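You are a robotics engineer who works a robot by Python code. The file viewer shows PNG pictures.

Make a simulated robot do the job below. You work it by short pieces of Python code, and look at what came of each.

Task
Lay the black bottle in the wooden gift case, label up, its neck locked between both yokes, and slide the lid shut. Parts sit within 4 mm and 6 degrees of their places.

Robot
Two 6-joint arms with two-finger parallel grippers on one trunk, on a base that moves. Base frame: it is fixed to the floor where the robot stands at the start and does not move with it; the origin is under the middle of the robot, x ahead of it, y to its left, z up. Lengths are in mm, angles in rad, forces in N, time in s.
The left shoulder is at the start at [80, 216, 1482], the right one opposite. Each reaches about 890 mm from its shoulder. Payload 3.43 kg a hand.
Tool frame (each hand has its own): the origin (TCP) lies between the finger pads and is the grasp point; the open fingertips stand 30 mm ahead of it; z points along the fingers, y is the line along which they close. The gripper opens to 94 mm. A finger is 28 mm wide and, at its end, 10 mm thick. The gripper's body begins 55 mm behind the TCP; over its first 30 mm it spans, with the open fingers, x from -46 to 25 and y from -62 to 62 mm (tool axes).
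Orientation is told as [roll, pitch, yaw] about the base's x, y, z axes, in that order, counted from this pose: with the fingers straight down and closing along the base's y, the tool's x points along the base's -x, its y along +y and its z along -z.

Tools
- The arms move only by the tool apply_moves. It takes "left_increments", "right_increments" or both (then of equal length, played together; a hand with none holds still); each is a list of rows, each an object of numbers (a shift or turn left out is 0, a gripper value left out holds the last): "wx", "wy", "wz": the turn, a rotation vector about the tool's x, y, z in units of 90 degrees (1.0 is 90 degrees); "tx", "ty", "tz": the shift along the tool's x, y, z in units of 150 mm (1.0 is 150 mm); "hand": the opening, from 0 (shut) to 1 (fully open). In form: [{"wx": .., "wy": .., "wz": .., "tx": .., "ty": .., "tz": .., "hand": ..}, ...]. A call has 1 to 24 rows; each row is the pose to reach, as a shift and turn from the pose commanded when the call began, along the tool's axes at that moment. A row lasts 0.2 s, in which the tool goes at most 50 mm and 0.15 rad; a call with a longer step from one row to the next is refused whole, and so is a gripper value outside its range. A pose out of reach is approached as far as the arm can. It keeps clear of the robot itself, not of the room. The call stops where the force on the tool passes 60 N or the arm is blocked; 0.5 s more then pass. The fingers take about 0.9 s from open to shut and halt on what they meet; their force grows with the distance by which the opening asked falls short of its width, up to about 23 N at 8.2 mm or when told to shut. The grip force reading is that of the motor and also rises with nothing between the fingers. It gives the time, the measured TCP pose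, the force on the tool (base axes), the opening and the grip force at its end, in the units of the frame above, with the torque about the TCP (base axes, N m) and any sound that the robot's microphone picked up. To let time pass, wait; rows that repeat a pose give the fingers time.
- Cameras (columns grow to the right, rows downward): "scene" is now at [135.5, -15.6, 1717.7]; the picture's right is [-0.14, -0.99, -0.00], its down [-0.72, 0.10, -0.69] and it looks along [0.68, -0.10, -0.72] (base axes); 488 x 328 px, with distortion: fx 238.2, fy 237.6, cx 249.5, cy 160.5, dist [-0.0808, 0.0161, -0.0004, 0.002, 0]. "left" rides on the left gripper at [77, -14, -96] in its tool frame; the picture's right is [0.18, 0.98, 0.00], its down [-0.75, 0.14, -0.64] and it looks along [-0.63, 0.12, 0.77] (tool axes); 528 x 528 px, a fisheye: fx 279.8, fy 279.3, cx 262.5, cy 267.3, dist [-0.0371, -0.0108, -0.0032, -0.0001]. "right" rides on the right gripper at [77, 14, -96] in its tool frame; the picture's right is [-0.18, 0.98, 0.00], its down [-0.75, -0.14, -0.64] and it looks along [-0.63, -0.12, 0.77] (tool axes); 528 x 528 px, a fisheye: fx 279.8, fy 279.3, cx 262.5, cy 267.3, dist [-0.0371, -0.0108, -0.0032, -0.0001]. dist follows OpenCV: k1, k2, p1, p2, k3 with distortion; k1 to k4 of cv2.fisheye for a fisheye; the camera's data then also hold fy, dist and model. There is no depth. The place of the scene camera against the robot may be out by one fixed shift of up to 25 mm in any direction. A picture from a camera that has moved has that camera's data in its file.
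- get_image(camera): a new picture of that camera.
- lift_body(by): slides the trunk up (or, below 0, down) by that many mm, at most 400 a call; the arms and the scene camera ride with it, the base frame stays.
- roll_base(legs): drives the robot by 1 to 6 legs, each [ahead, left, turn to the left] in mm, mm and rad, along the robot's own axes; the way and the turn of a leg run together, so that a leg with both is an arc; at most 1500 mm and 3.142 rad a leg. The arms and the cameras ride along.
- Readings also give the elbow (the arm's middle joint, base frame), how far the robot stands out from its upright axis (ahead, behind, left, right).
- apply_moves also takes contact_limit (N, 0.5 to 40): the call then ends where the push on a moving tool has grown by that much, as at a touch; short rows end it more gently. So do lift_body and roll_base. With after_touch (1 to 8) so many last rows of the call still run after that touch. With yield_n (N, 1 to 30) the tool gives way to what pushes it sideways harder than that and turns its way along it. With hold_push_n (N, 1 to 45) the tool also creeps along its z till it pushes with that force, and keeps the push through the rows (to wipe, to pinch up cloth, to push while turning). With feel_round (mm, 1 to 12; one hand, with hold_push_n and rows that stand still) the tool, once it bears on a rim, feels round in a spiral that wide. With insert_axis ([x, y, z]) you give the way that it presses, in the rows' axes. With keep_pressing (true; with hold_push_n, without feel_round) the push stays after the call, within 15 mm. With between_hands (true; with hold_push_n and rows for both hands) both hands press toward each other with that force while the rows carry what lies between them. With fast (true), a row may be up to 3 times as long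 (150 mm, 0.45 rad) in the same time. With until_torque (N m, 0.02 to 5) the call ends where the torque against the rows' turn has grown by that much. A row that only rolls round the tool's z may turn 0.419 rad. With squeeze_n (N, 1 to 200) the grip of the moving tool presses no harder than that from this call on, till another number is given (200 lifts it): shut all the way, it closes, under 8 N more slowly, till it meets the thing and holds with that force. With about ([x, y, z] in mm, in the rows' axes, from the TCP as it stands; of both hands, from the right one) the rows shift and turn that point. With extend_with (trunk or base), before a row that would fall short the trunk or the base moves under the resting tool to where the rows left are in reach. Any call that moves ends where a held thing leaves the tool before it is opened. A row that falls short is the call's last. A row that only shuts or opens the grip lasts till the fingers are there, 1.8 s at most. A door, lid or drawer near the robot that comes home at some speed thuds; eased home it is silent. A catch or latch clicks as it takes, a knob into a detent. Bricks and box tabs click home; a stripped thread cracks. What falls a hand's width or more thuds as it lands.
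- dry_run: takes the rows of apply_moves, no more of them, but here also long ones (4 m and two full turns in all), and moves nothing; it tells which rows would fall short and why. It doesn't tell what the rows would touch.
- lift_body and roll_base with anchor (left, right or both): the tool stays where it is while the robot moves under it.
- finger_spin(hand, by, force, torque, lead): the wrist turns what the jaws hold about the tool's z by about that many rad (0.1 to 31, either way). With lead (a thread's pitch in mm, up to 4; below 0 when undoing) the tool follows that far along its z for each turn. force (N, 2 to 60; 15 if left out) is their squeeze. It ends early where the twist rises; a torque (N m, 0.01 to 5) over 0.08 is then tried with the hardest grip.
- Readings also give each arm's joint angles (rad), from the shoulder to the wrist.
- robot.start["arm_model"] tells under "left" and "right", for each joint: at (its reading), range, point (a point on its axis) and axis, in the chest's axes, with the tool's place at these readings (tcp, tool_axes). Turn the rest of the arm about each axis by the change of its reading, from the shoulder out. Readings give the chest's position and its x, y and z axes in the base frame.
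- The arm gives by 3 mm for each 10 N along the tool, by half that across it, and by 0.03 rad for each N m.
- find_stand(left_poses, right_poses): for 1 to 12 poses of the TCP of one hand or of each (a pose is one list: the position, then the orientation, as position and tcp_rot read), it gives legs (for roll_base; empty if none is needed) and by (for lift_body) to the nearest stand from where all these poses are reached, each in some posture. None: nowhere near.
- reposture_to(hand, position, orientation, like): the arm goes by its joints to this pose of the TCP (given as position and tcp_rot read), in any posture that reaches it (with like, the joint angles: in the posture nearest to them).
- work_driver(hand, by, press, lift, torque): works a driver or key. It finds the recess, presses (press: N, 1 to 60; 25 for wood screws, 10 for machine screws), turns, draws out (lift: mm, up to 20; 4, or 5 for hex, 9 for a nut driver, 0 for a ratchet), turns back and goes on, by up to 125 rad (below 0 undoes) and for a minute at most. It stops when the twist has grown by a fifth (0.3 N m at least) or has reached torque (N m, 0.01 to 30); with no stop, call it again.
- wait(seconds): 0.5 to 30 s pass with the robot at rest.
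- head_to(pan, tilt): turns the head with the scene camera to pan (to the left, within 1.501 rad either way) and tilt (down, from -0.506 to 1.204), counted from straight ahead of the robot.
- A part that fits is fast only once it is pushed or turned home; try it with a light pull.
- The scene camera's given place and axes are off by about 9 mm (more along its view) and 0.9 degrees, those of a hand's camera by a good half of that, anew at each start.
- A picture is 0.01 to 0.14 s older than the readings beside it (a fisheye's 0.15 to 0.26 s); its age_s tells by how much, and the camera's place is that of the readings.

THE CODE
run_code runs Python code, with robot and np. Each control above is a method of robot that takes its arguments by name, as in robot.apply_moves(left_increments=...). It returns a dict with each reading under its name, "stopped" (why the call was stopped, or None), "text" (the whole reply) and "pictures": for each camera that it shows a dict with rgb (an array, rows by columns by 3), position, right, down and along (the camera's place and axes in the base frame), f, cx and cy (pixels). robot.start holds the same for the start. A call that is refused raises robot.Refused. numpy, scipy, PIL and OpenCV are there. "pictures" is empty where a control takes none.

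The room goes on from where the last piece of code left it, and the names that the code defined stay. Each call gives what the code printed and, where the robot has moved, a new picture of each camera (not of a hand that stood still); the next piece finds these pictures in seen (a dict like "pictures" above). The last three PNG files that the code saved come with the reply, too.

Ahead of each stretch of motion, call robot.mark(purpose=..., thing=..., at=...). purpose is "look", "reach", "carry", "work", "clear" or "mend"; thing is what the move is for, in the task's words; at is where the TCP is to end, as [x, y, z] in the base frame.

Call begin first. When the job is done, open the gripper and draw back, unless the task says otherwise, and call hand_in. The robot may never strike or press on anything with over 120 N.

Request:
begin()

```text
The code runs in /workdir/runs/start0.
t: 0.0
left_position: [638.0, -0.8, 1156.2]
left_tcp_rot: [0.0, -0.001, 0.0]
left_force: [0.1, 0.5, 0.1]
left_torque: [0.01, -0.01, 0.01]
left_finger_gap: 94.2
left_grip_force: 0.2
left_joint angles: [-0.37, 0.834, 0.0, 1.159, 0.0, -1.993, 0.372]
left_elbow: [353.5, 109.2, 1266.1]
right_position: [241.2, -703.4, 1000.1]
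right_tcp_rot: [-0.001, 0.0, 0.0]
right_force: [-0.4, -0.7, -0.5]
right_torque: [0.0, 0.0, -0.02]
right_finger_gap: 94.0
right_grip_force: 0.1
right_joint angles: [1.25, 0.464, 0.0, 1.316, 0.0, -1.782, -1.25]
right_elbow: [141.5, -401.2, 1175.9]
trunk travel left (down, up): [-813.0, 27.0]
robot x, y, heading: [4.4, 2.6, -0.002]
stands out: [688.0, 332.0, 306.0, 765.0]
chest position: [-0.5, -0.4, 1482.7]
chest axes: [[1.0, 0.0, -0.0002], [0.0, 1.0, 0.0002], [0.0002, -0.0002, 1.0]]
head pan, tilt: [-0.145, 0.81]
at 0 s; pictures: scene, right, left
```

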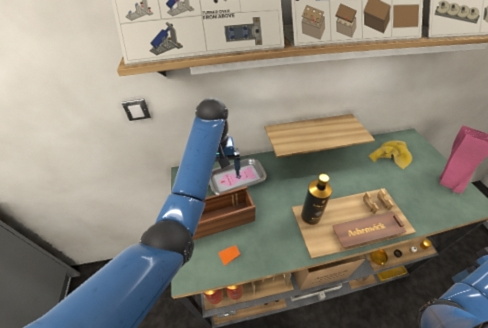

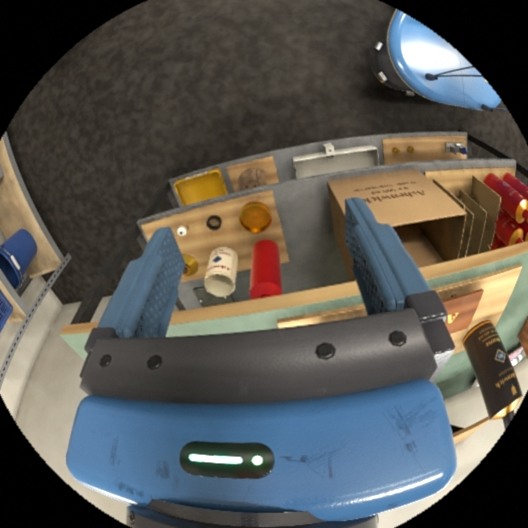

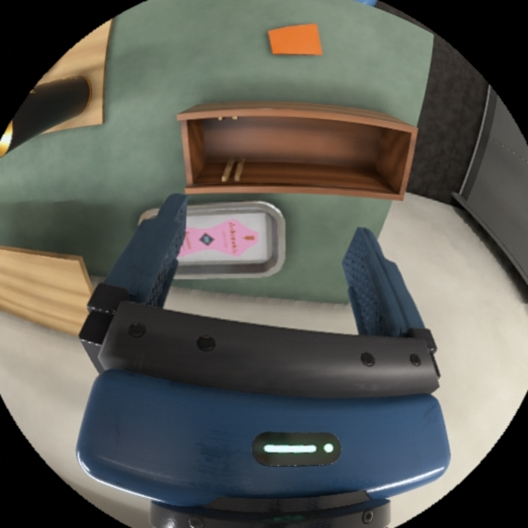

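```python
from PIL import Image
import cv2
print(robot.start.keys())
P=robot.start['pictures']
for k,v in P.items():
    print(k,{a:(b if a!='rgb' else b.shape) for a,b in v.items()})
def crop(p,box,s,name):
    im=Image.fromarray(p['rgb']).crop(box)
    im=im.resize((im.width*s,im.height*s),Image.BICUBIC); im.save(name)
crop(P['scene'],(160,100,440,300),5,'a.png')
crop(P['left'],(160,80,440,220),5,'b.png')
crop(P['scene'],(100,0,488,100),4,'c.png')
print(robot.start['arm_model'])
```

```text
dict_keys(['stopped', 'text', 't', 'left_position', 'left_tcp_rot', 'left_force', 'left_torque', 'left_finger_gap', 'left_grip_force', 'left_joint angles', 'left_elbow', 'right_position', 'right_tcp_rot', 'right_force', 'right_torque', 'right_finger_gap', 'right_grip_force', 'right_joint angles', 'right_elbow', 'trunk travel left (down, up)', 'robot x, y, heading', 'stands out', 'chest position', 'chest axes', 'head pan, tilt', 'pictures', 'arm_model'])
scene {'position': array([ 135.5,  -15.6, 1717.7]), 'right': array([-1.441e-01, -9.896e-01, -1.000e-04]), 'down': array([-0.7169,  0.1045, -0.6893]), 'along': array([ 0.6821, -0.0993, -0.7245]), 'f': 238.2, 'cx': 249.5, 'cy': 160.5, 'fy': 237.6, 'dist': array([-0.0808,  0.0161, -0.0004,  0.002 ,  0.    ]), 'model': 'radial', 'age_s': 0.04, 'rgb': (328, 488, 3)}
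right {'position': array([ 164.8, -688.9, 1096.1]), 'right': array([ 1.824e-01,  9.832e-01, -5.000e-04]), 'down': array([ 0.7545, -0.1396,  0.6414]), 'along': array([ 0.6305, -0.1173, -0.7672]), 'f': 279.8, 'cx': 262.5, 'cy': 267.3, 'fy': 279.3, 'dist': array([-0.0371, -0.0108, -0.0032, -0.0001]), 'model': 'fisheye', 'age_s': 0.2, 'rgb': (528, 528, 3)}
left {'position': array([ 561.3,  -15.6, 1252.6]), 'right': array([-1.844e-01,  9.829e-01, -6.000e-04]), 'down': array([0.7534, 0.1418, 0.6422]), 'along': array([ 0.6312,  0.118 , -0.7666]), 'f': 279.8, 'cx': 262.5, 'cy': 267.3, 'fy': 279.3, 'dist': array([-0.0371, -0.0108, -0.0032, -0.0001]), 'model': 'fisheye', 'age_s': 0.221, 'rgb': (528, 528, 3)}
{'left': {'at': [-0.37071, 0.83409, 0.0, 1.15838, 0.00017, -1.99229, 0.37141], 'range': [[-1.8675, 1.8675], [-1.15192, 2.16421], [0.0, 0.0], [0.03491, 2.56563], [-2.86234, 2.86234], [-2.00713, 2.00713], [-3.00197, 3.00197]], 'point': [[79.6, 215.9, 102.1], [79.7, 215.9, 0.2], [154.7, 186.7, -72.8], [353.1, 109.6, -215.8], [453.7, 70.5, -208.0], [637.3, -0.8, -119.5], [637.3, -0.9, -189.5]], 'axis': [[-0.0002, 0.0002, 1.0], [-0.3622, -0.9321, 0.0001], [0.0, 0.0, 0.0], [-0.3622, -0.9321, 0.0001], [-0.8503, 0.3304, -0.4096], [-0.3623, -0.9321, 0.0003], [-0.0003, 0.0004, 1.0]], 'slides': [False, False, False, False, False, False, False], 'tcp': [637.3, -0.9, -324.5], 'tool_axes': [[-1.0, -0.0007, -0.0003], [-0.0007, 1.0, -0.0004], [0.0003, -0.0004, -1.0]]}, 'right': {'at': [1.25, 0.46496, 0.0, 1.3165, 0.0, -1.78146, -1.24983], 'range': [[-1.8675, 1.8675], [-1.15192, 2.16421], [0.0, 0.0], [0.03491, 2.56563], [-2.86234, 2.86234], [-2.00713, 2.00713], [-3.00197, 3.00197]], 'point': [[79.6, -215.4, 102.1], [79.7, -215.4, 0.3], [95.1, -261.7, -96.9], [141.4, -401.1, -307.1], [175.2, -502.7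, -322.0], [241.8, -703.1, -276.7], [241.8, -703.1, -346.7]], 'axis': [[0.0002, -0.0002, -1.0], [-0.949, -0.3153, -0.0002], [0.0, 0.0, 0.0], [-0.949, -0.3153, -0.0002], [0.3083, -0.928, 0.2094], [-0.949, -0.3153, -0.0001], [0.0002, -0.0003, -1.0]], 'slides': [False, False, False, False, False, False, False], 'tcp': [241.8, -703.2, -481.7], 'tool_axes': [[-1.0, 0.0001, -0.0002], [0.0001, 1.0, -0.0003], [0.0002, -0.0003, -1.0]]}}
at 0 s; pictures: a.png, b.png, c.png
```

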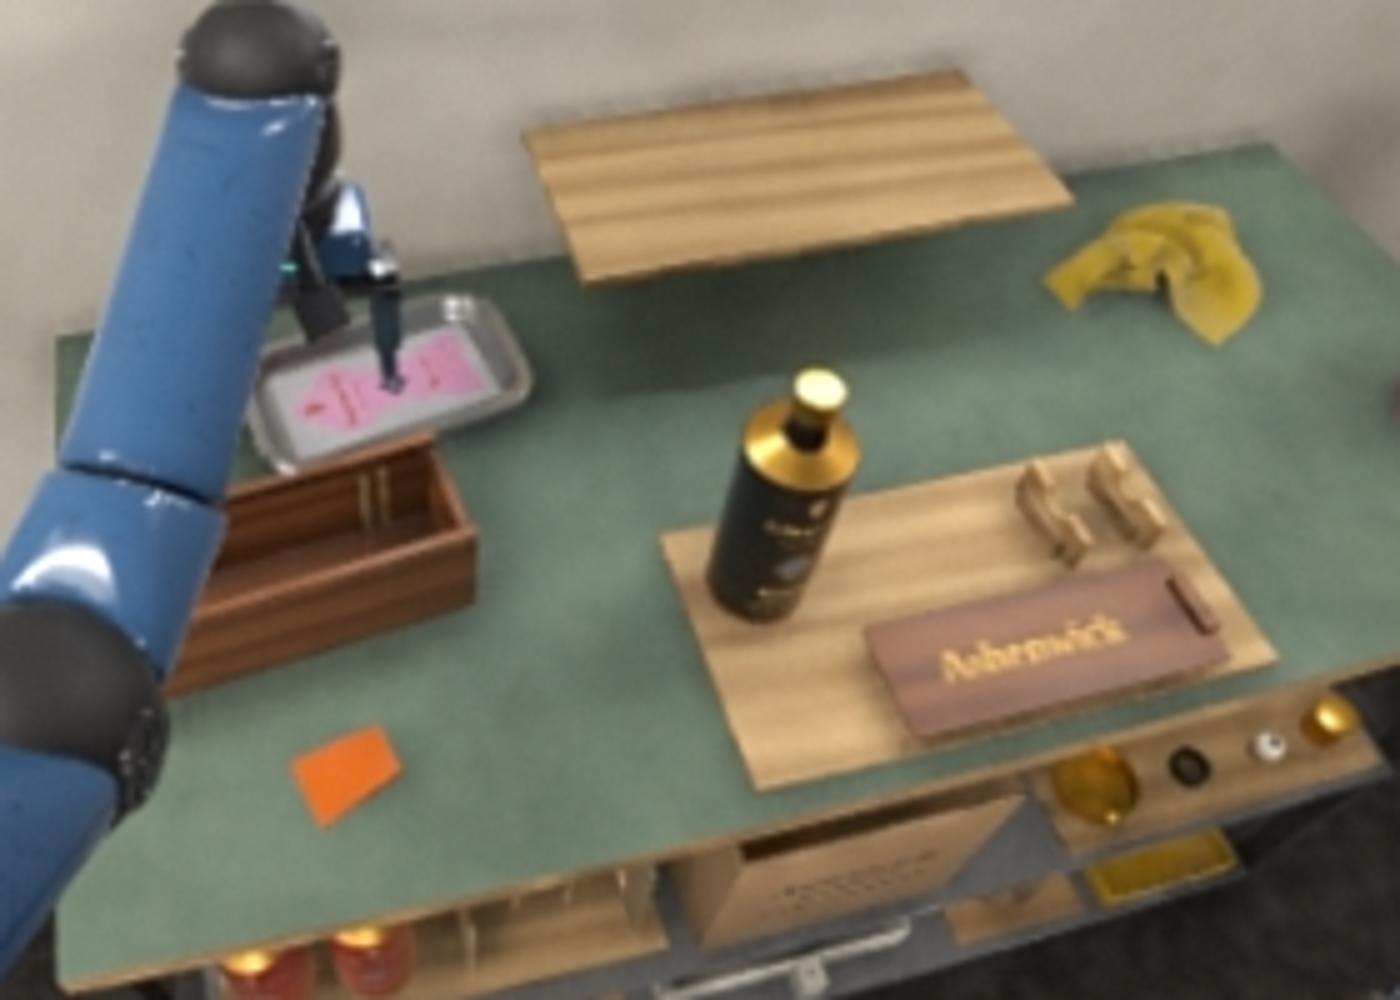

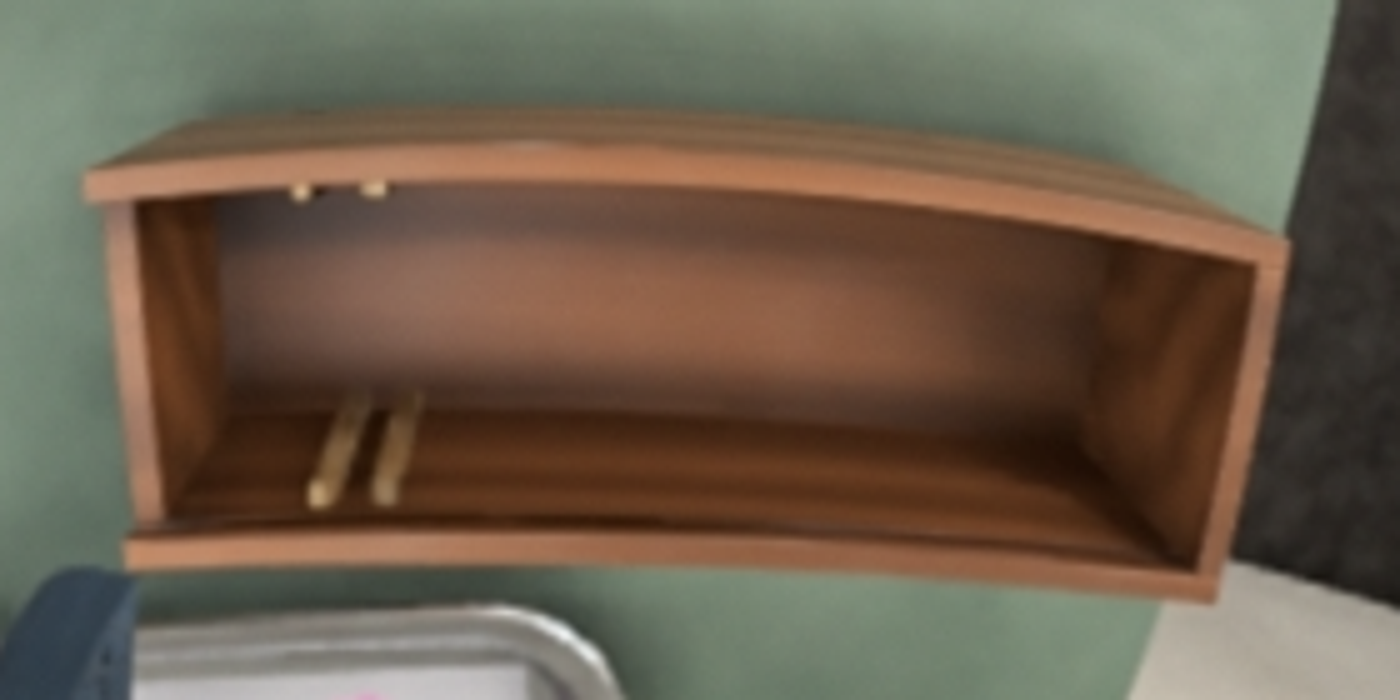

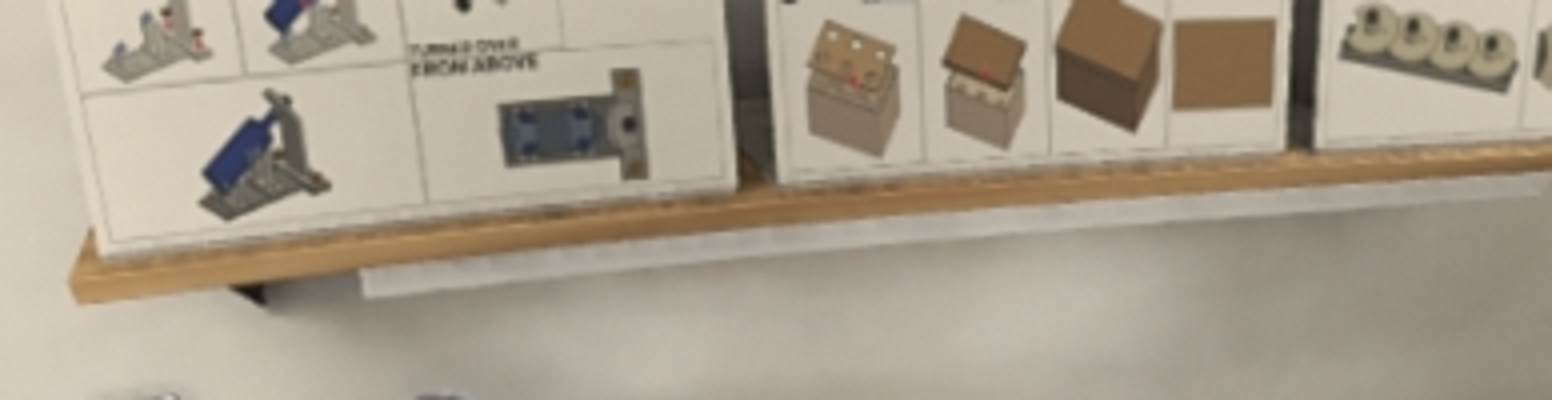

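```python
from scipy.spatial.transform import Rotation as Rot
from scipy.optimize import least_squares
from PIL import ImageDraw
np.set_printoptions(precision=3,suppress=True,linewidth=150)
def K(p): return np.array([[p['f'],0,p['cx']],[0,p['fy'],p['cy']],[0,0,1.]])
def Rc(p):
    R=np.array([p['right'],p['down'],p['along']]).T
    u,s,vt=np.linalg.svd(R); return u@vt
def ray(p,uv):
    pts=np.array(uv,float).reshape(-1,1,2)
    if p['model']=='fisheye': n=cv2.fisheye.undistortPoints(pts,K(p),np.array(p['dist'],float))
    else: n=cv2.undistortPointsIter(pts,K(p),np.array(p['dist'],float),None,None,(3,100,1e-9))
    n=n.reshape(-1,2); d=np.c_[n,np.ones(len(n))]; d=d@Rc(p).T
    d/=np.linalg.norm(d,axis=1)[:,None]
    return d[0] if np.ndim(uv)==1 else d
def proj(p,X):
    X=np.array(X,float); one=X.ndim==1; X=X.reshape(-1,3)
    c=(X-p['position'])@Rc(p)
    k=p['dist']
    if p['model']=='fisheye':
        r=np.hypot(c[:,0],c[:,1]); th=np.arctan2(r,c[:,2])
        td=th*(1+k[0]*th**2+k[1]*th**4+k[2]*th**6+k[3]*th**8)
        x=c[:,0]/np.maximum(r,1e-9)*td; y=c[:,1]/np.maximum(r,1e-9)*td
    else:
        a=c[:,0]/c[:,2]; b=c[:,1]/c[:,2]; r2=a*a+b*b
        f=1+k[0]*r2+k[1]*r2**2+k[4]*r2**3
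        x=a*f+2*k[2]*a*b+k[3]*(r2+2*a*a); y=b*f+k[2]*(r2+2*b*b)+2*k[3]*a*b
    o=np.c_[p['f']*x+p['cx'],p['fy']*y+p['cy']]
    return o[0] if one else o
def onz(p,uv,z):
    d=ray(p,uv); 
    return p['position']+d*((z-p['position'][2])/d[...,2])[...,None]
def tri(obs):
    A=np.zeros((3,3)); b=np.zeros(3)
    for p,uv in obs:
        d=ray(p,uv); M=np.eye(3)-np.outer(d,d); A+=M; b+=M@p['position']
    X=np.linalg.solve(A,b)
    return X,[float(np.linalg.norm(np.cross(X-p['position'],ray(p,uv)))) for p,uv in obs]
def zoom(p,box,s,name,lines=None,pts=None,gamma=1.0,grid=True):
    rgb=p['rgb'] if isinstance(p,dict) else p
    if gamma!=1: rgb=(255*(rgb/255.)**gamma).astype(np.uint8)
    im=Image.fromarray(rgb).crop(box)
    im=im.resize((im.width*s,im.height*s),Image.BICUBIC)
    d=ImageDraw.Draw(im)
    f=lambda uv:((uv[0]-box[0]+.5)*s,(uv[1]-box[1]+.5)*s)
    if grid:
        st=10 if s>=4 else 20
        for u in range((box[0]//st+1)*st,box[2],st):
            x=f((u,0))[0]; d.line([x,0,x,8],fill=(255,255,0)); d.text((x-8,10),str(u),fill=(255,255,0))
        for v in range((box[1]//st+1)*st,box[3],st):
            y=f((0,v))[1]; d.line([0,y,8,y],fill=(255,255,0)); d.text((10,y-5),str(v),fill=(255,255,0))
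    if lines is not None:
        for L in lines:
            L=np.array(L,float); 
            Q=np.concatenate([np.linspace(L[i],L[i+1],12) for i in range(len(L)-1)])
            d.line([f(q) for q in proj(p,Q)],fill=(0,255,255),width=1)
    if pts is not None:
        for q in pts:
            q=proj(p,q) if len(q)==3 else q
            x,y=f(q); d.ellipse([x-3,y-3,x+3,y+3],outline=(255,0,0))
    im.save(name)
S0=P['scene'];L0=P['left'];R0=P['right']
def un(xy,box,s): return (xy[0]/s+box[0]-.5, xy[1]/s+box[1]-.5)
bs=(160,100);bl=(160,80)
for a,b in [((477,531),(85,172)),((433,430),(126,570)),((475,602),(192,122))]:
    print(tri([(S0,un(a,bs,5)),(L0,un(b,bl,5))]))
for a,b in [((380,726),(272,53)),((403,768),(268,31)),((325,827),(317,24)),((292,767),(323,55)),((661,537),(103,124))]:
    print(tri([(S0,un(a,bs,5)),(L0,b)]))
ims=[robot.get_image(camera='scene') for i in range(2)]
print(ims[0].keys())
```

```text
(array([ 614.7  , -102.215,  957.673]), [4.003842550215059, 4.003842550215079])
(array([707.181, -82.61 , 965.923]), [3.3513470635631775, 3.35134706356307])
(array([ 615.271, -102.039,  851.794]), [4.124917301637447, 4.1249173016374225])
(array([522.342, -14.165, 851.705]), [3.905980575352296, 3.905980575352298])
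(array([487.686, -26.804, 850.633]), [4.583728534034748, 4.5837285340347504])
(array([455.637,  35.06 , 843.277]), [5.375047439992821, 5.3750474399928])
(array([505.159,  55.097, 840.309]), [4.292550856737206, 4.292550856737207])
(array([ 656.714, -269.944,  837.964]), [7.720783997629299, 7.720783997629521])
dict_keys(['stopped', 'text', 'taken', 'pictures'])
at 0 s; pictures: none, as the robot has not moved
```

```python
def snap(cam,n=6):
    ps=[robot.get_image(camera=cam)['pictures'][cam] for i in range(n)]
    p=dict(ps[-1]); p['rgb']=np.mean([q['rgb'].astype(float) for q in ps],0).round().astype(np.uint8)
    p['sd']=np.std([q['rgb'].astype(float) for q in ps],0).mean()
    return p
S0=snap('scene');L0=snap('left');R0=snap('right')
print(S0['sd'],L0['sd'],R0['sd'])
zoom(S0,(325,175,425,255),12,'a.png')
zoom(S0,(285,165,355,235),14,'b.png',gamma=.7)
zoom(R0,(400,250,528,440),6,'c.png',gamma=.8)
```

```text
0.7027287604912177 2.327253474005097 3.385562559647218
at 0 s; pictures: a.png, b.png, c.png
```

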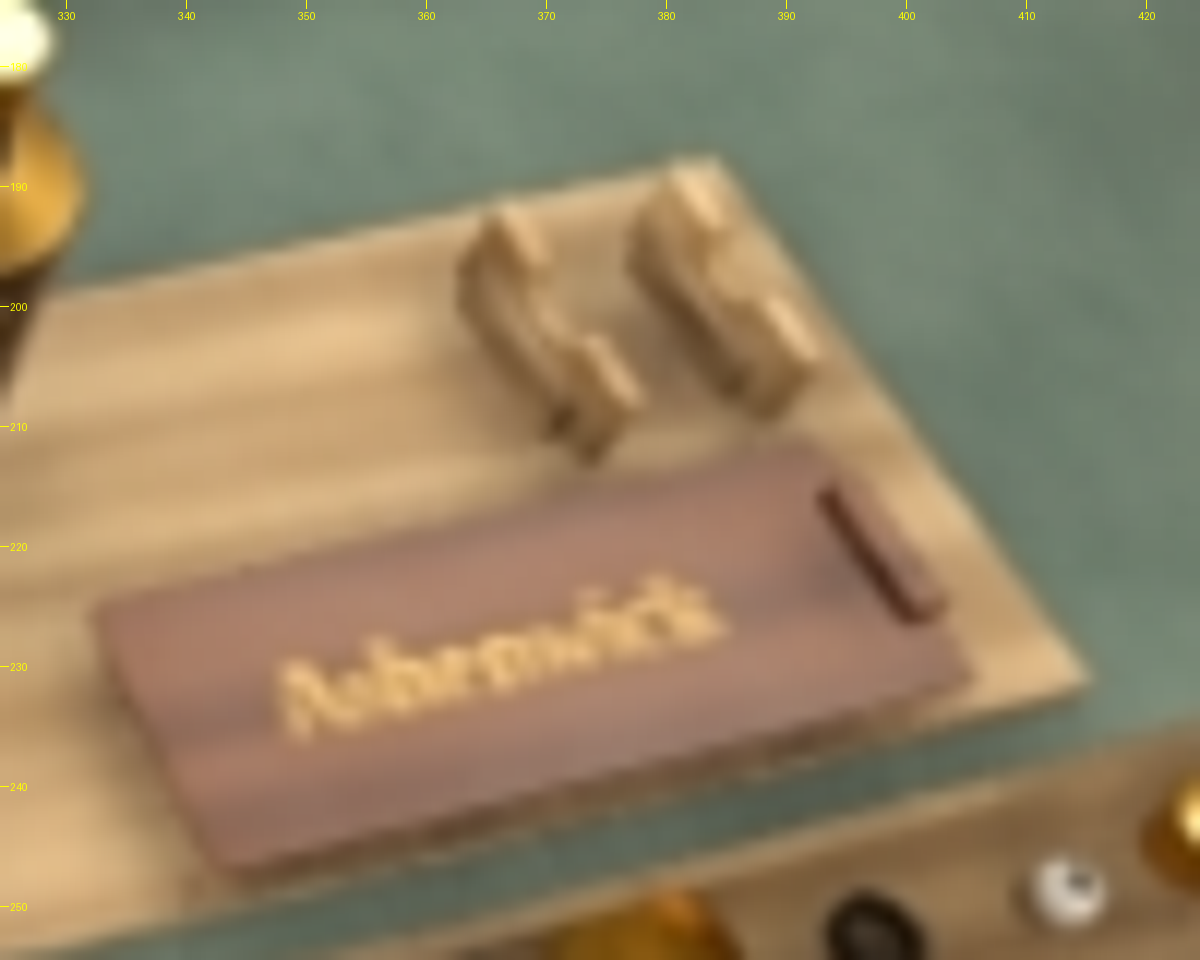

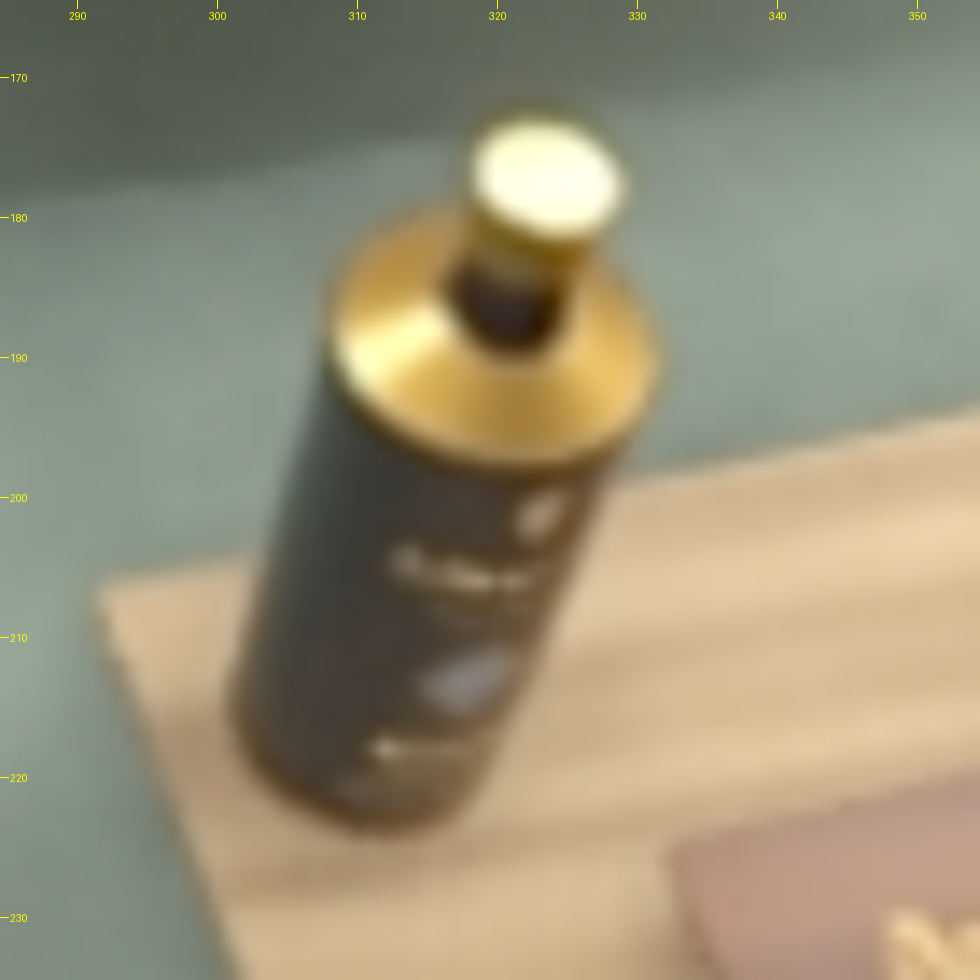

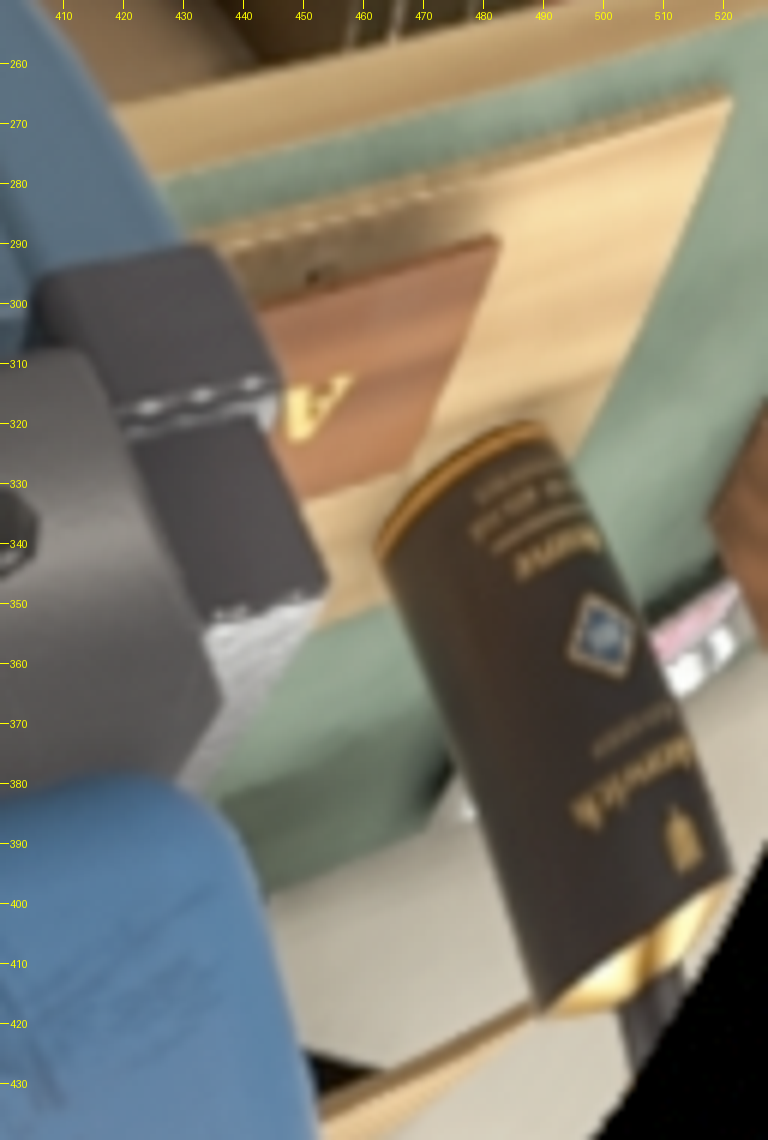

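```python
print('board near-left', tri([(S0,un((755,788),bs,5)),(R0,(521.5,265.5))]))
print('lid near-left', tri([(S0,(343,247)),(R0,(483,288.7))]))
print('diamond', tri([(S0,(318,213)),(R0,(499.7,355.3))]))
print('logo', tri([(S0,(323,201.3)),(R0,(513,390))]))
for n,uv,z in [('b1',(291.5,207),855),('b2',(384,187.5),855),('b3',(415.5,231.3),855),('b4',(310.5,257),855),('lid1',(332,225),870),('lid2',(343,247),870),('lid3',(405.7,231),870),('lid4',(392,211),870),
 ('y1a',(366.5,191.5),900),('y1b',(377.5,208.5),900),('y1c',(373.7,213),855),('y2a',(380.5,188.5),900),('y2b',(392.5,204.5),900),('y2c',(388.5,209.5),855),('bot',(310,217),855),('cap',(323.7,177.3),1100),('cap',(323.7,177.3),1120)]:
    print(n,onz(S0,uv,z))
for uv in [(172,298),(171,167),(414,128),(487,221)]: print(onz(S0,uv,850))
zoom(L0,(0,0,130,180),6,'a.png',gamma=.7)
zoom(L0,(170,95,270,205),10,'b.png',gamma=.7)
zoom(L0,(340,100,430,210),10,'c.png',gamma=.7)
```

```text
board near-left (array([ 434.16 , -283.622,  858.52 ]), [2.775668473971166, 2.775668473971152])
lid near-left (array([ 442.534, -407.019,  878.588]), [1.2354101686586532, 1.2354101686586363])
diamond (array([ 559.284, -335.896,  947.399]), [2.6292417867661952, 2.6292417867662343])
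logo (array([ 558.003, -336.187, 1026.405]), [2.399258266752686, 2.3992582667530753])
b1 [ 652.607 -270.313  855.   ]
b2 [ 687.78 -721.76  855.  ]
b3 [ 461.148 -736.74   855.   ]
b4 [ 432.986 -283.544  855.   ]
lid1 [ 537.874 -402.91   870.   ]
lid2 [ 444.487 -410.241  870.   ]
lid3 [ 463.714 -685.046  870.   ]
lid4 [ 557.924 -679.121  870.   ]
y1a [ 651.085 -596.727  900.   ]
y1b [ 563.889 -601.775  900.   ]
y1c [ 569.473 -606.598  855.   ]
y2a [ 656.372 -666.419  900.   ]
y2b [ 571.412 -674.721  900.   ]
y2c [ 574.855 -679.55   855.   ]
bot [ 594.195 -333.125  855.   ]
cap [ 603.27  -336.612 1100.   ]
cap [ 588.124 -326.218 1120.   ]
[364.207 212.014 850.   ]
[964.388 256.671 850.   ]
[ 1077.41  -1152.457   850.   ]
[  449.885 -1088.196   850.   ]
at 0 s; pictures: a.png, b.png, c.png
```

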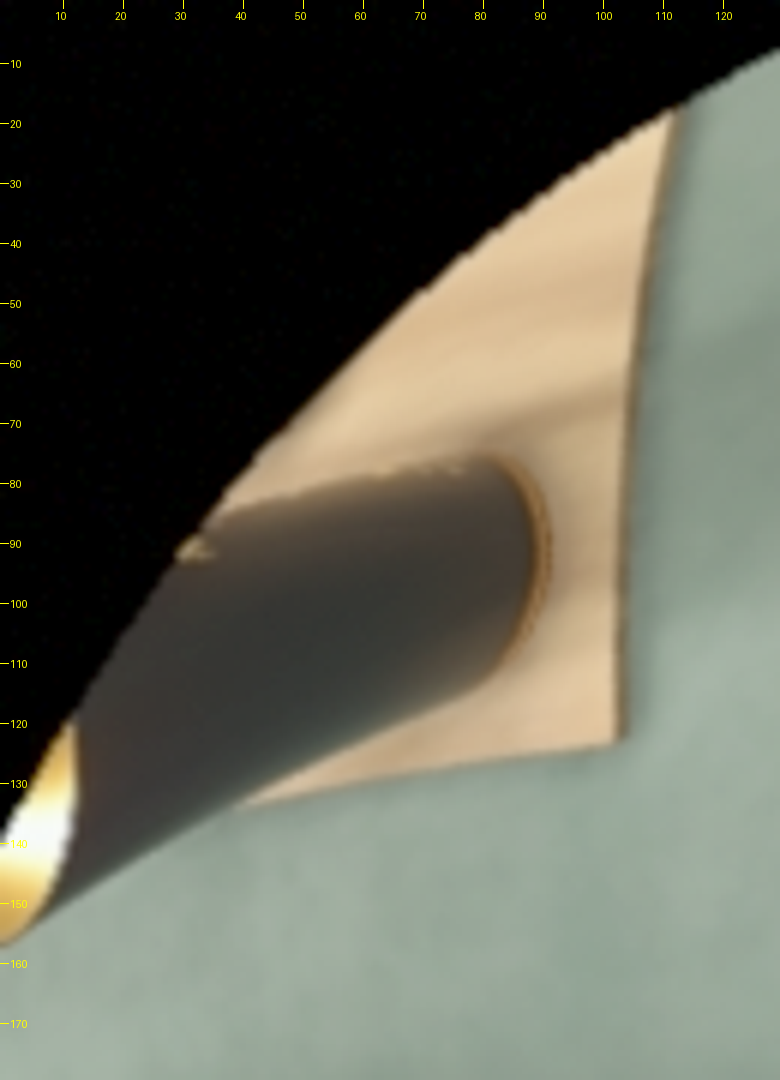

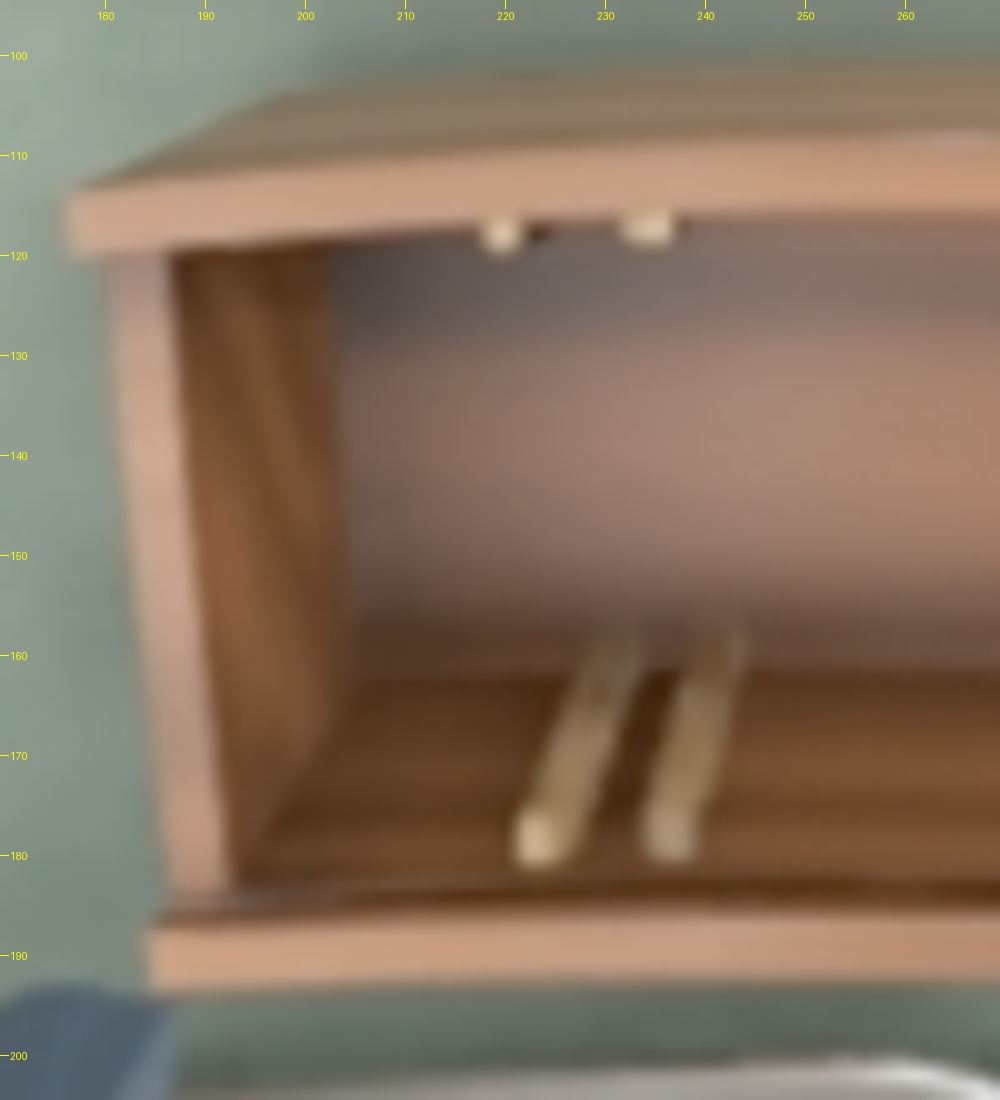

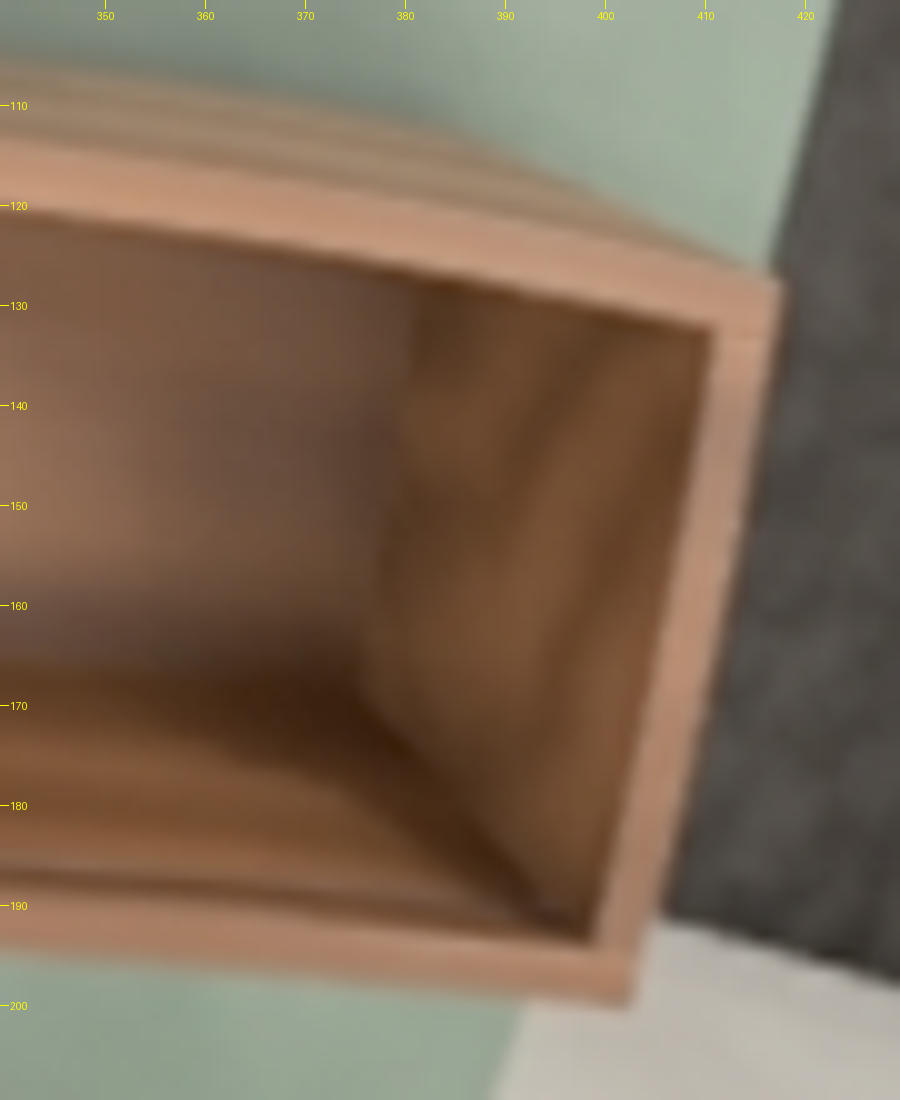

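```python
for z in (955,):
  for n,uv in [('NRo',(176.3,114)),('NRi',(177,120)),('FRo',(184.8,193.7)),('FRi',(184.3,187.5)),('NLo',(417.7,127.7)),('NLi',(411,132.3)),('FLo',(402.7,200.3)),('FLi',(398.5,193.8))]:
    print(n,onz(L0,uv,z))
for n,uv in [('NRb',(197.5,103.8)),('NLb',(383,112))]:
    print(n,onz(L0,uv,850))
for n,uv in [('rib',(219.7,118)),('rib',(234,117.3)),('rib',(223,178.3)),('rib',(236.5,178))]:
    print(n,onz(L0,uv,935))
for n,uv in [('ribb',(231,157.5)),('ribb',(241.5,157.5)),('fl',(205.5,162.5)),('fl',(375.5,168))]:
    print(n,onz(L0,uv,858))
def circ(c,r,z): 
    t=np.linspace(0,2*np.pi,37); return np.c_[c[0]+r*np.cos(t),c[1]+r*np.sin(t),np.full(37,z)]
c=(597,-333)
B=[circ(c,38,857),circ(c,38,1045),circ(c,15,1065),circ(c,15,1110)]
zoom(S0,(285,165,355,235),14,'b.png',gamma=.7,lines=B)
zoom(R0,(400,250,528,440),6,'c.png',gamma=.8,lines=B)
zoom(L0,(0,0,130,180),6,'a.png',gamma=.7,lines=B)
```

```text
NRo [613.814 -99.242 955.   ]
NRi [620.775 -97.73  955.   ]
FRo [710.886 -81.854 955.   ]
FRi [702.714 -82.908 955.   ]
NLo [564.67  168.323 955.   ]
NLi [573.906 161.434 955.   ]
FLo [662.737 186.188 955.   ]
FLi [655.911 176.088 955.   ]
NRb [614.345 -98.911 850.   ]
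NLb [564.74  166.181 850.   ]
rib [617.828 -53.741 935.   ]
rib [614.867 -37.921 935.   ]
rib [693.054 -39.806 935.   ]
rib [690.102 -23.573 935.   ]
ribb [689.722 -38.322 858.   ]
ribb [687.334 -23.177 858.   ]
fl [702.878 -74.977 858.   ]
fl [656.045 180.216 858.   ]
at 0 s; pictures: b.png, c.png, a.png
```

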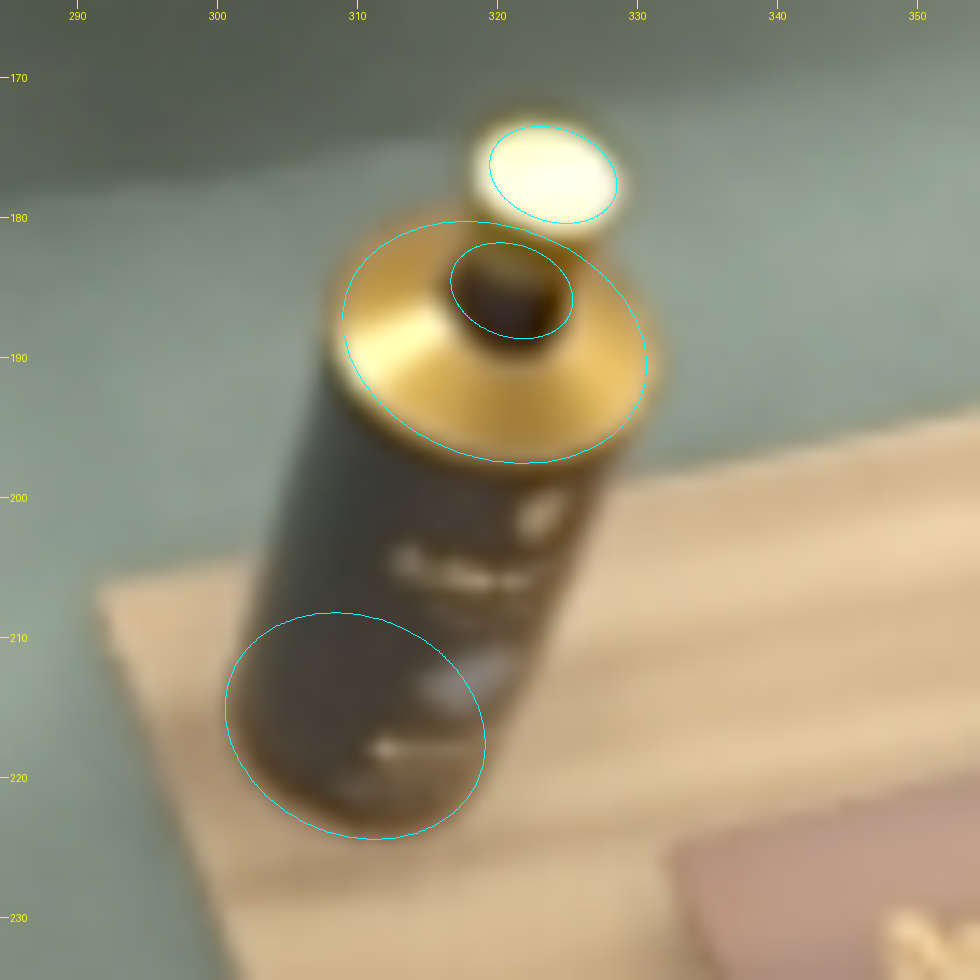

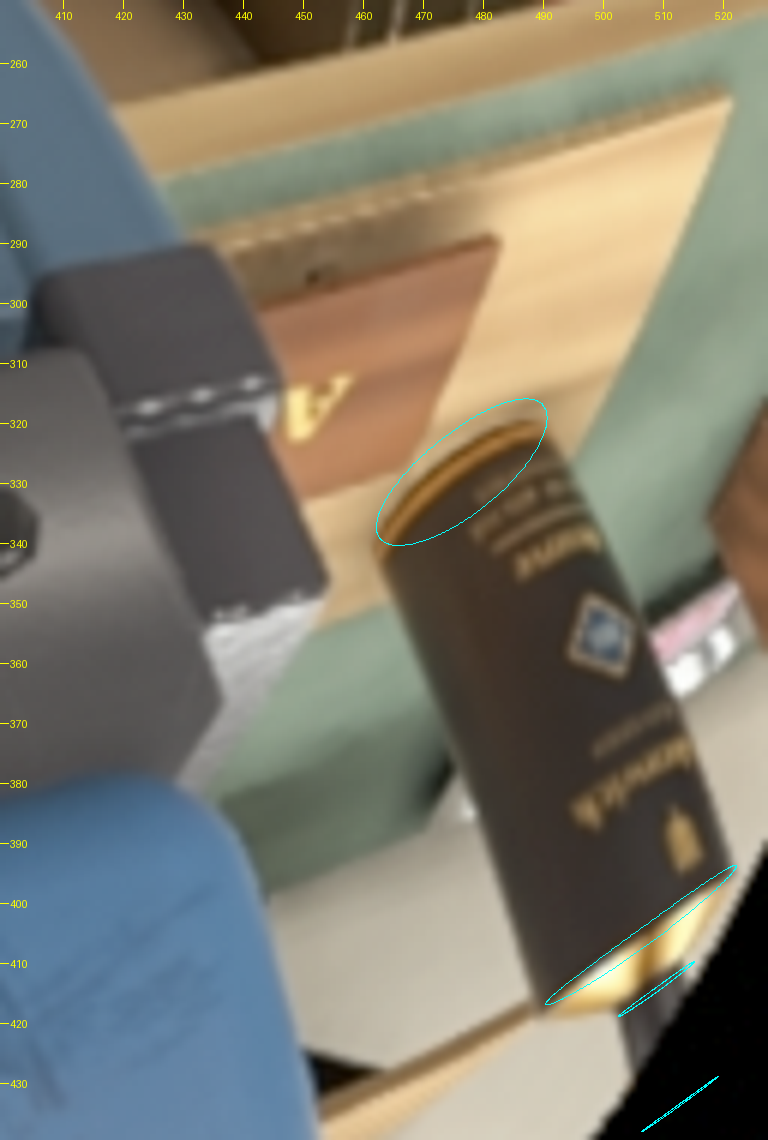

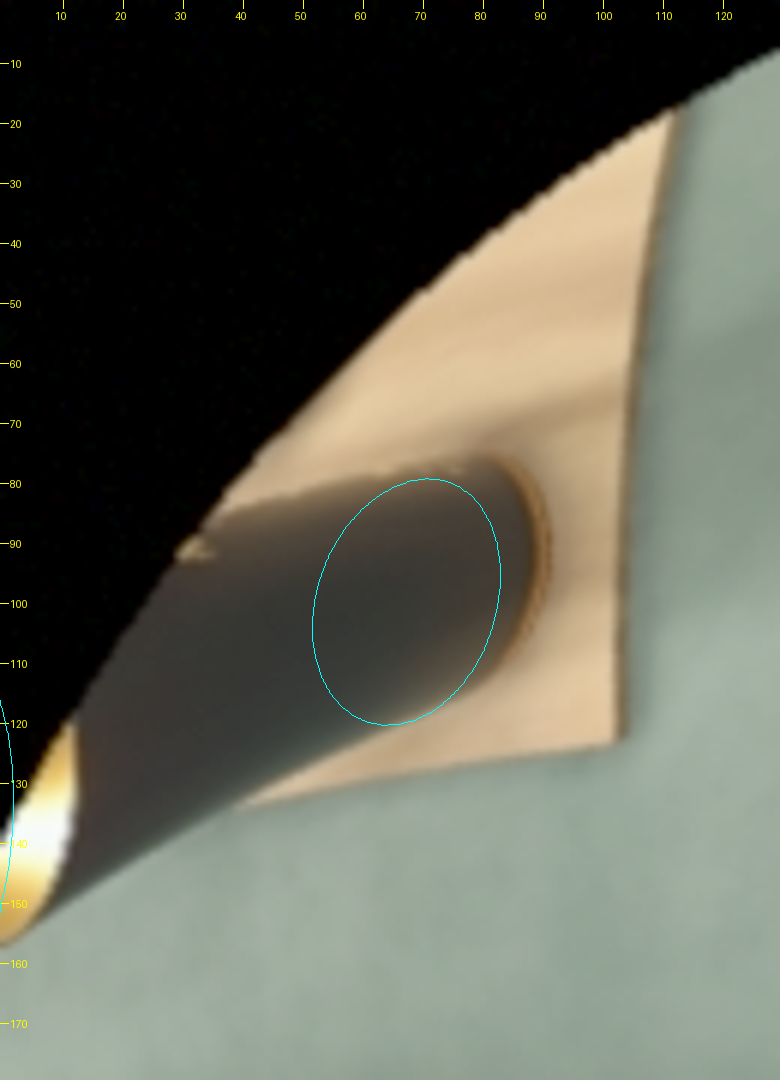

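```python
def onplane(p,uv,X0,n):
    d=ray(p,uv); return p['position']+d*(np.dot(np.array(X0)-p['position'],n)/np.dot(d,n))
nw=np.array([np.cos(.07),np.sin(.07),0])
for n,uv in [('bracket',(166,77)),('lamp',(192,74))]: print(n,onplane(S0,uv,(975,256,850),nw))
for dep in (150,200,250,300):
    print(dep,[onplane(S0,uv,np.array([975,256,850])-dep*nw,nw) for uv in [(119,76),(250,59),(400,47)]])
for z in (950,1000,1050): print('riser',[onz(S0,uv,z) for uv in [(276.5,156),(374,140),(264,126),(352,113.5)]])
for z in (100,200,300): print('base',[onz(R0,uv,z) for uv in [(380,82),(420,97),(490,110),(370,55)]])
AM=robot.start['arm_model']
def fk(h,q,full=False):
    m=AM[h]; R=np.eye(3); t=np.zeros(3); pts=[]
    for i in range(7):
        a=np.array(m['axis'][i]); p=np.array(m['point'][i]); pts.append(R@p+t)
        if not a.any(): continue
        Ri=Rot.from_rotvec(a/np.linalg.norm(a)*(q[i]-m['at'][i])).as_matrix()
        t=R@(p-Ri@p)+t; R=R@Ri
    o=(R@np.array(m['tcp'])+t, R@np.array(m['tool_axes']).T)
    return o+(np.array(pts),) if full else o
IDX=[0,1,3,4,5,6]
def ik(h,pos,R,chest,q0=None,yaw=0):
    m=AM[h]; rg=np.array(m['range'])[IDX]
    q0=np.array(m['at'] if q0 is None else q0,float)
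    C=Rot.from_euler('z',yaw).as_matrix(); pos=C.T@(np.array(pos)-chest); R=C.T@R
    def f(x):
        q=np.zeros(7); q[IDX]=x; p,Rr=fk(h,q)
        return np.r_[p-pos,200*Rot.from_matrix(Rr@R.T).as_rotvec()]
    s=least_squares(f,np.clip(q0[IDX],rg[:,0]+1e-3,rg[:,1]-1e-3),bounds=(rg[:,0],rg[:,1]),max_nfev=60)
    q=np.zeros(7); q[IDX]=s.x
    return q,float(np.linalg.norm(s.fun))
RD=np.diag([-1.,1,-1])
def Rrpy(r): return Rot.from_euler('xyz',r).as_matrix()@RD
def rpy(R): return Rot.from_matrix(R@RD.T).as_euler('xyz')
def Rz(a): return Rot.from_euler('z',a).as_matrix()
def Rax(ax,a): return Rot.from_rotvec(np.array(ax,float)/np.linalg.norm(ax)*a).as_matrix()
print(robot.find_stand(right_poses=[[654,-39,900,0,0,.18],[654,-39,1020,0,0,.18],[612,-672,895,0,0,0],[510,-672,905,0,0,0],[711,-356,980,0,0,.18]]))
Image.fromarray(S0['rgb']).resize((1464,984),Image.BICUBIC).save('a.png')
```

```text
bracket [ 981.     170.419 1310.639]
lamp [ 987.645   75.65  1310.579]
150 [array([ 823.715,  269.068, 1402.944]), array([ 851.069, -121.064, 1410.685]), array([ 888.621, -656.638, 1414.92 ])]
200 [array([ 775.005,  248.92 , 1425.222]), array([ 800.423, -113.6  , 1432.415]), array([ 835.317, -611.267, 1436.35 ])]
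250 [array([ 726.295,  228.772, 1447.5  ]), array([ 749.777, -106.135, 1454.145]), array([ 782.013, -565.896, 1457.78 ])]
300 [array([ 677.585,  208.624, 1469.777]), array([ 699.131,  -98.671, 1475.874]), array([ 728.709, -520.525, 1479.21 ])]
riser [array([ 868.57 , -245.944,  950.   ]), array([ 908.314, -750.579,  950.   ]), array([1091.776, -230.518,  950.   ]), array([1135.268, -739.374,  950.   ])]
riser [array([ 820.826, -230.942, 1000.   ]), array([ 857.98, -702.71, 1000.  ]), array([1029.494, -216.52 , 1000.   ]), array([1070.153, -692.235, 1000.   ])]
riser [array([ 773.081, -215.94 , 1050.   ]), array([ 807.647, -654.841, 1050.   ]), array([ 967.213, -202.523, 1050.   ]), array([1005.039, -645.096, 1050.   ])]
base [array([ 212.593, -272.805,  100.   ]), array([ 263.852, -101.037,  100.   ]), array([265.648, 326.338, 100.   ]), array([ 102.851, -297.364,  100.   ])]
base [array([ 207.795, -314.577,  200.   ]), array([ 253.908, -160.054,  200.   ]), array([255.524, 224.417, 200.   ]), array([ 109.07 , -336.671,  200.   ])]
base [array([ 202.997, -356.35 ,  300.   ]), array([ 243.964, -219.07 ,  300.   ]), array([245.399, 122.495, 300.   ]), array([ 115.289, -375.978,  300.   ])]
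{'stopped': None, 'text': 'legs: [[75.0, -150.0, 0.0], [0.0, 0.0, 0.524]]\nby: 0.0', 'legs': [[75.0, -150.0, 0.0], [0.0, 0.0, 0.524]], 'by': 0.0, 'pictures': {}}
at 0 s; pictures: scene, a.png
```

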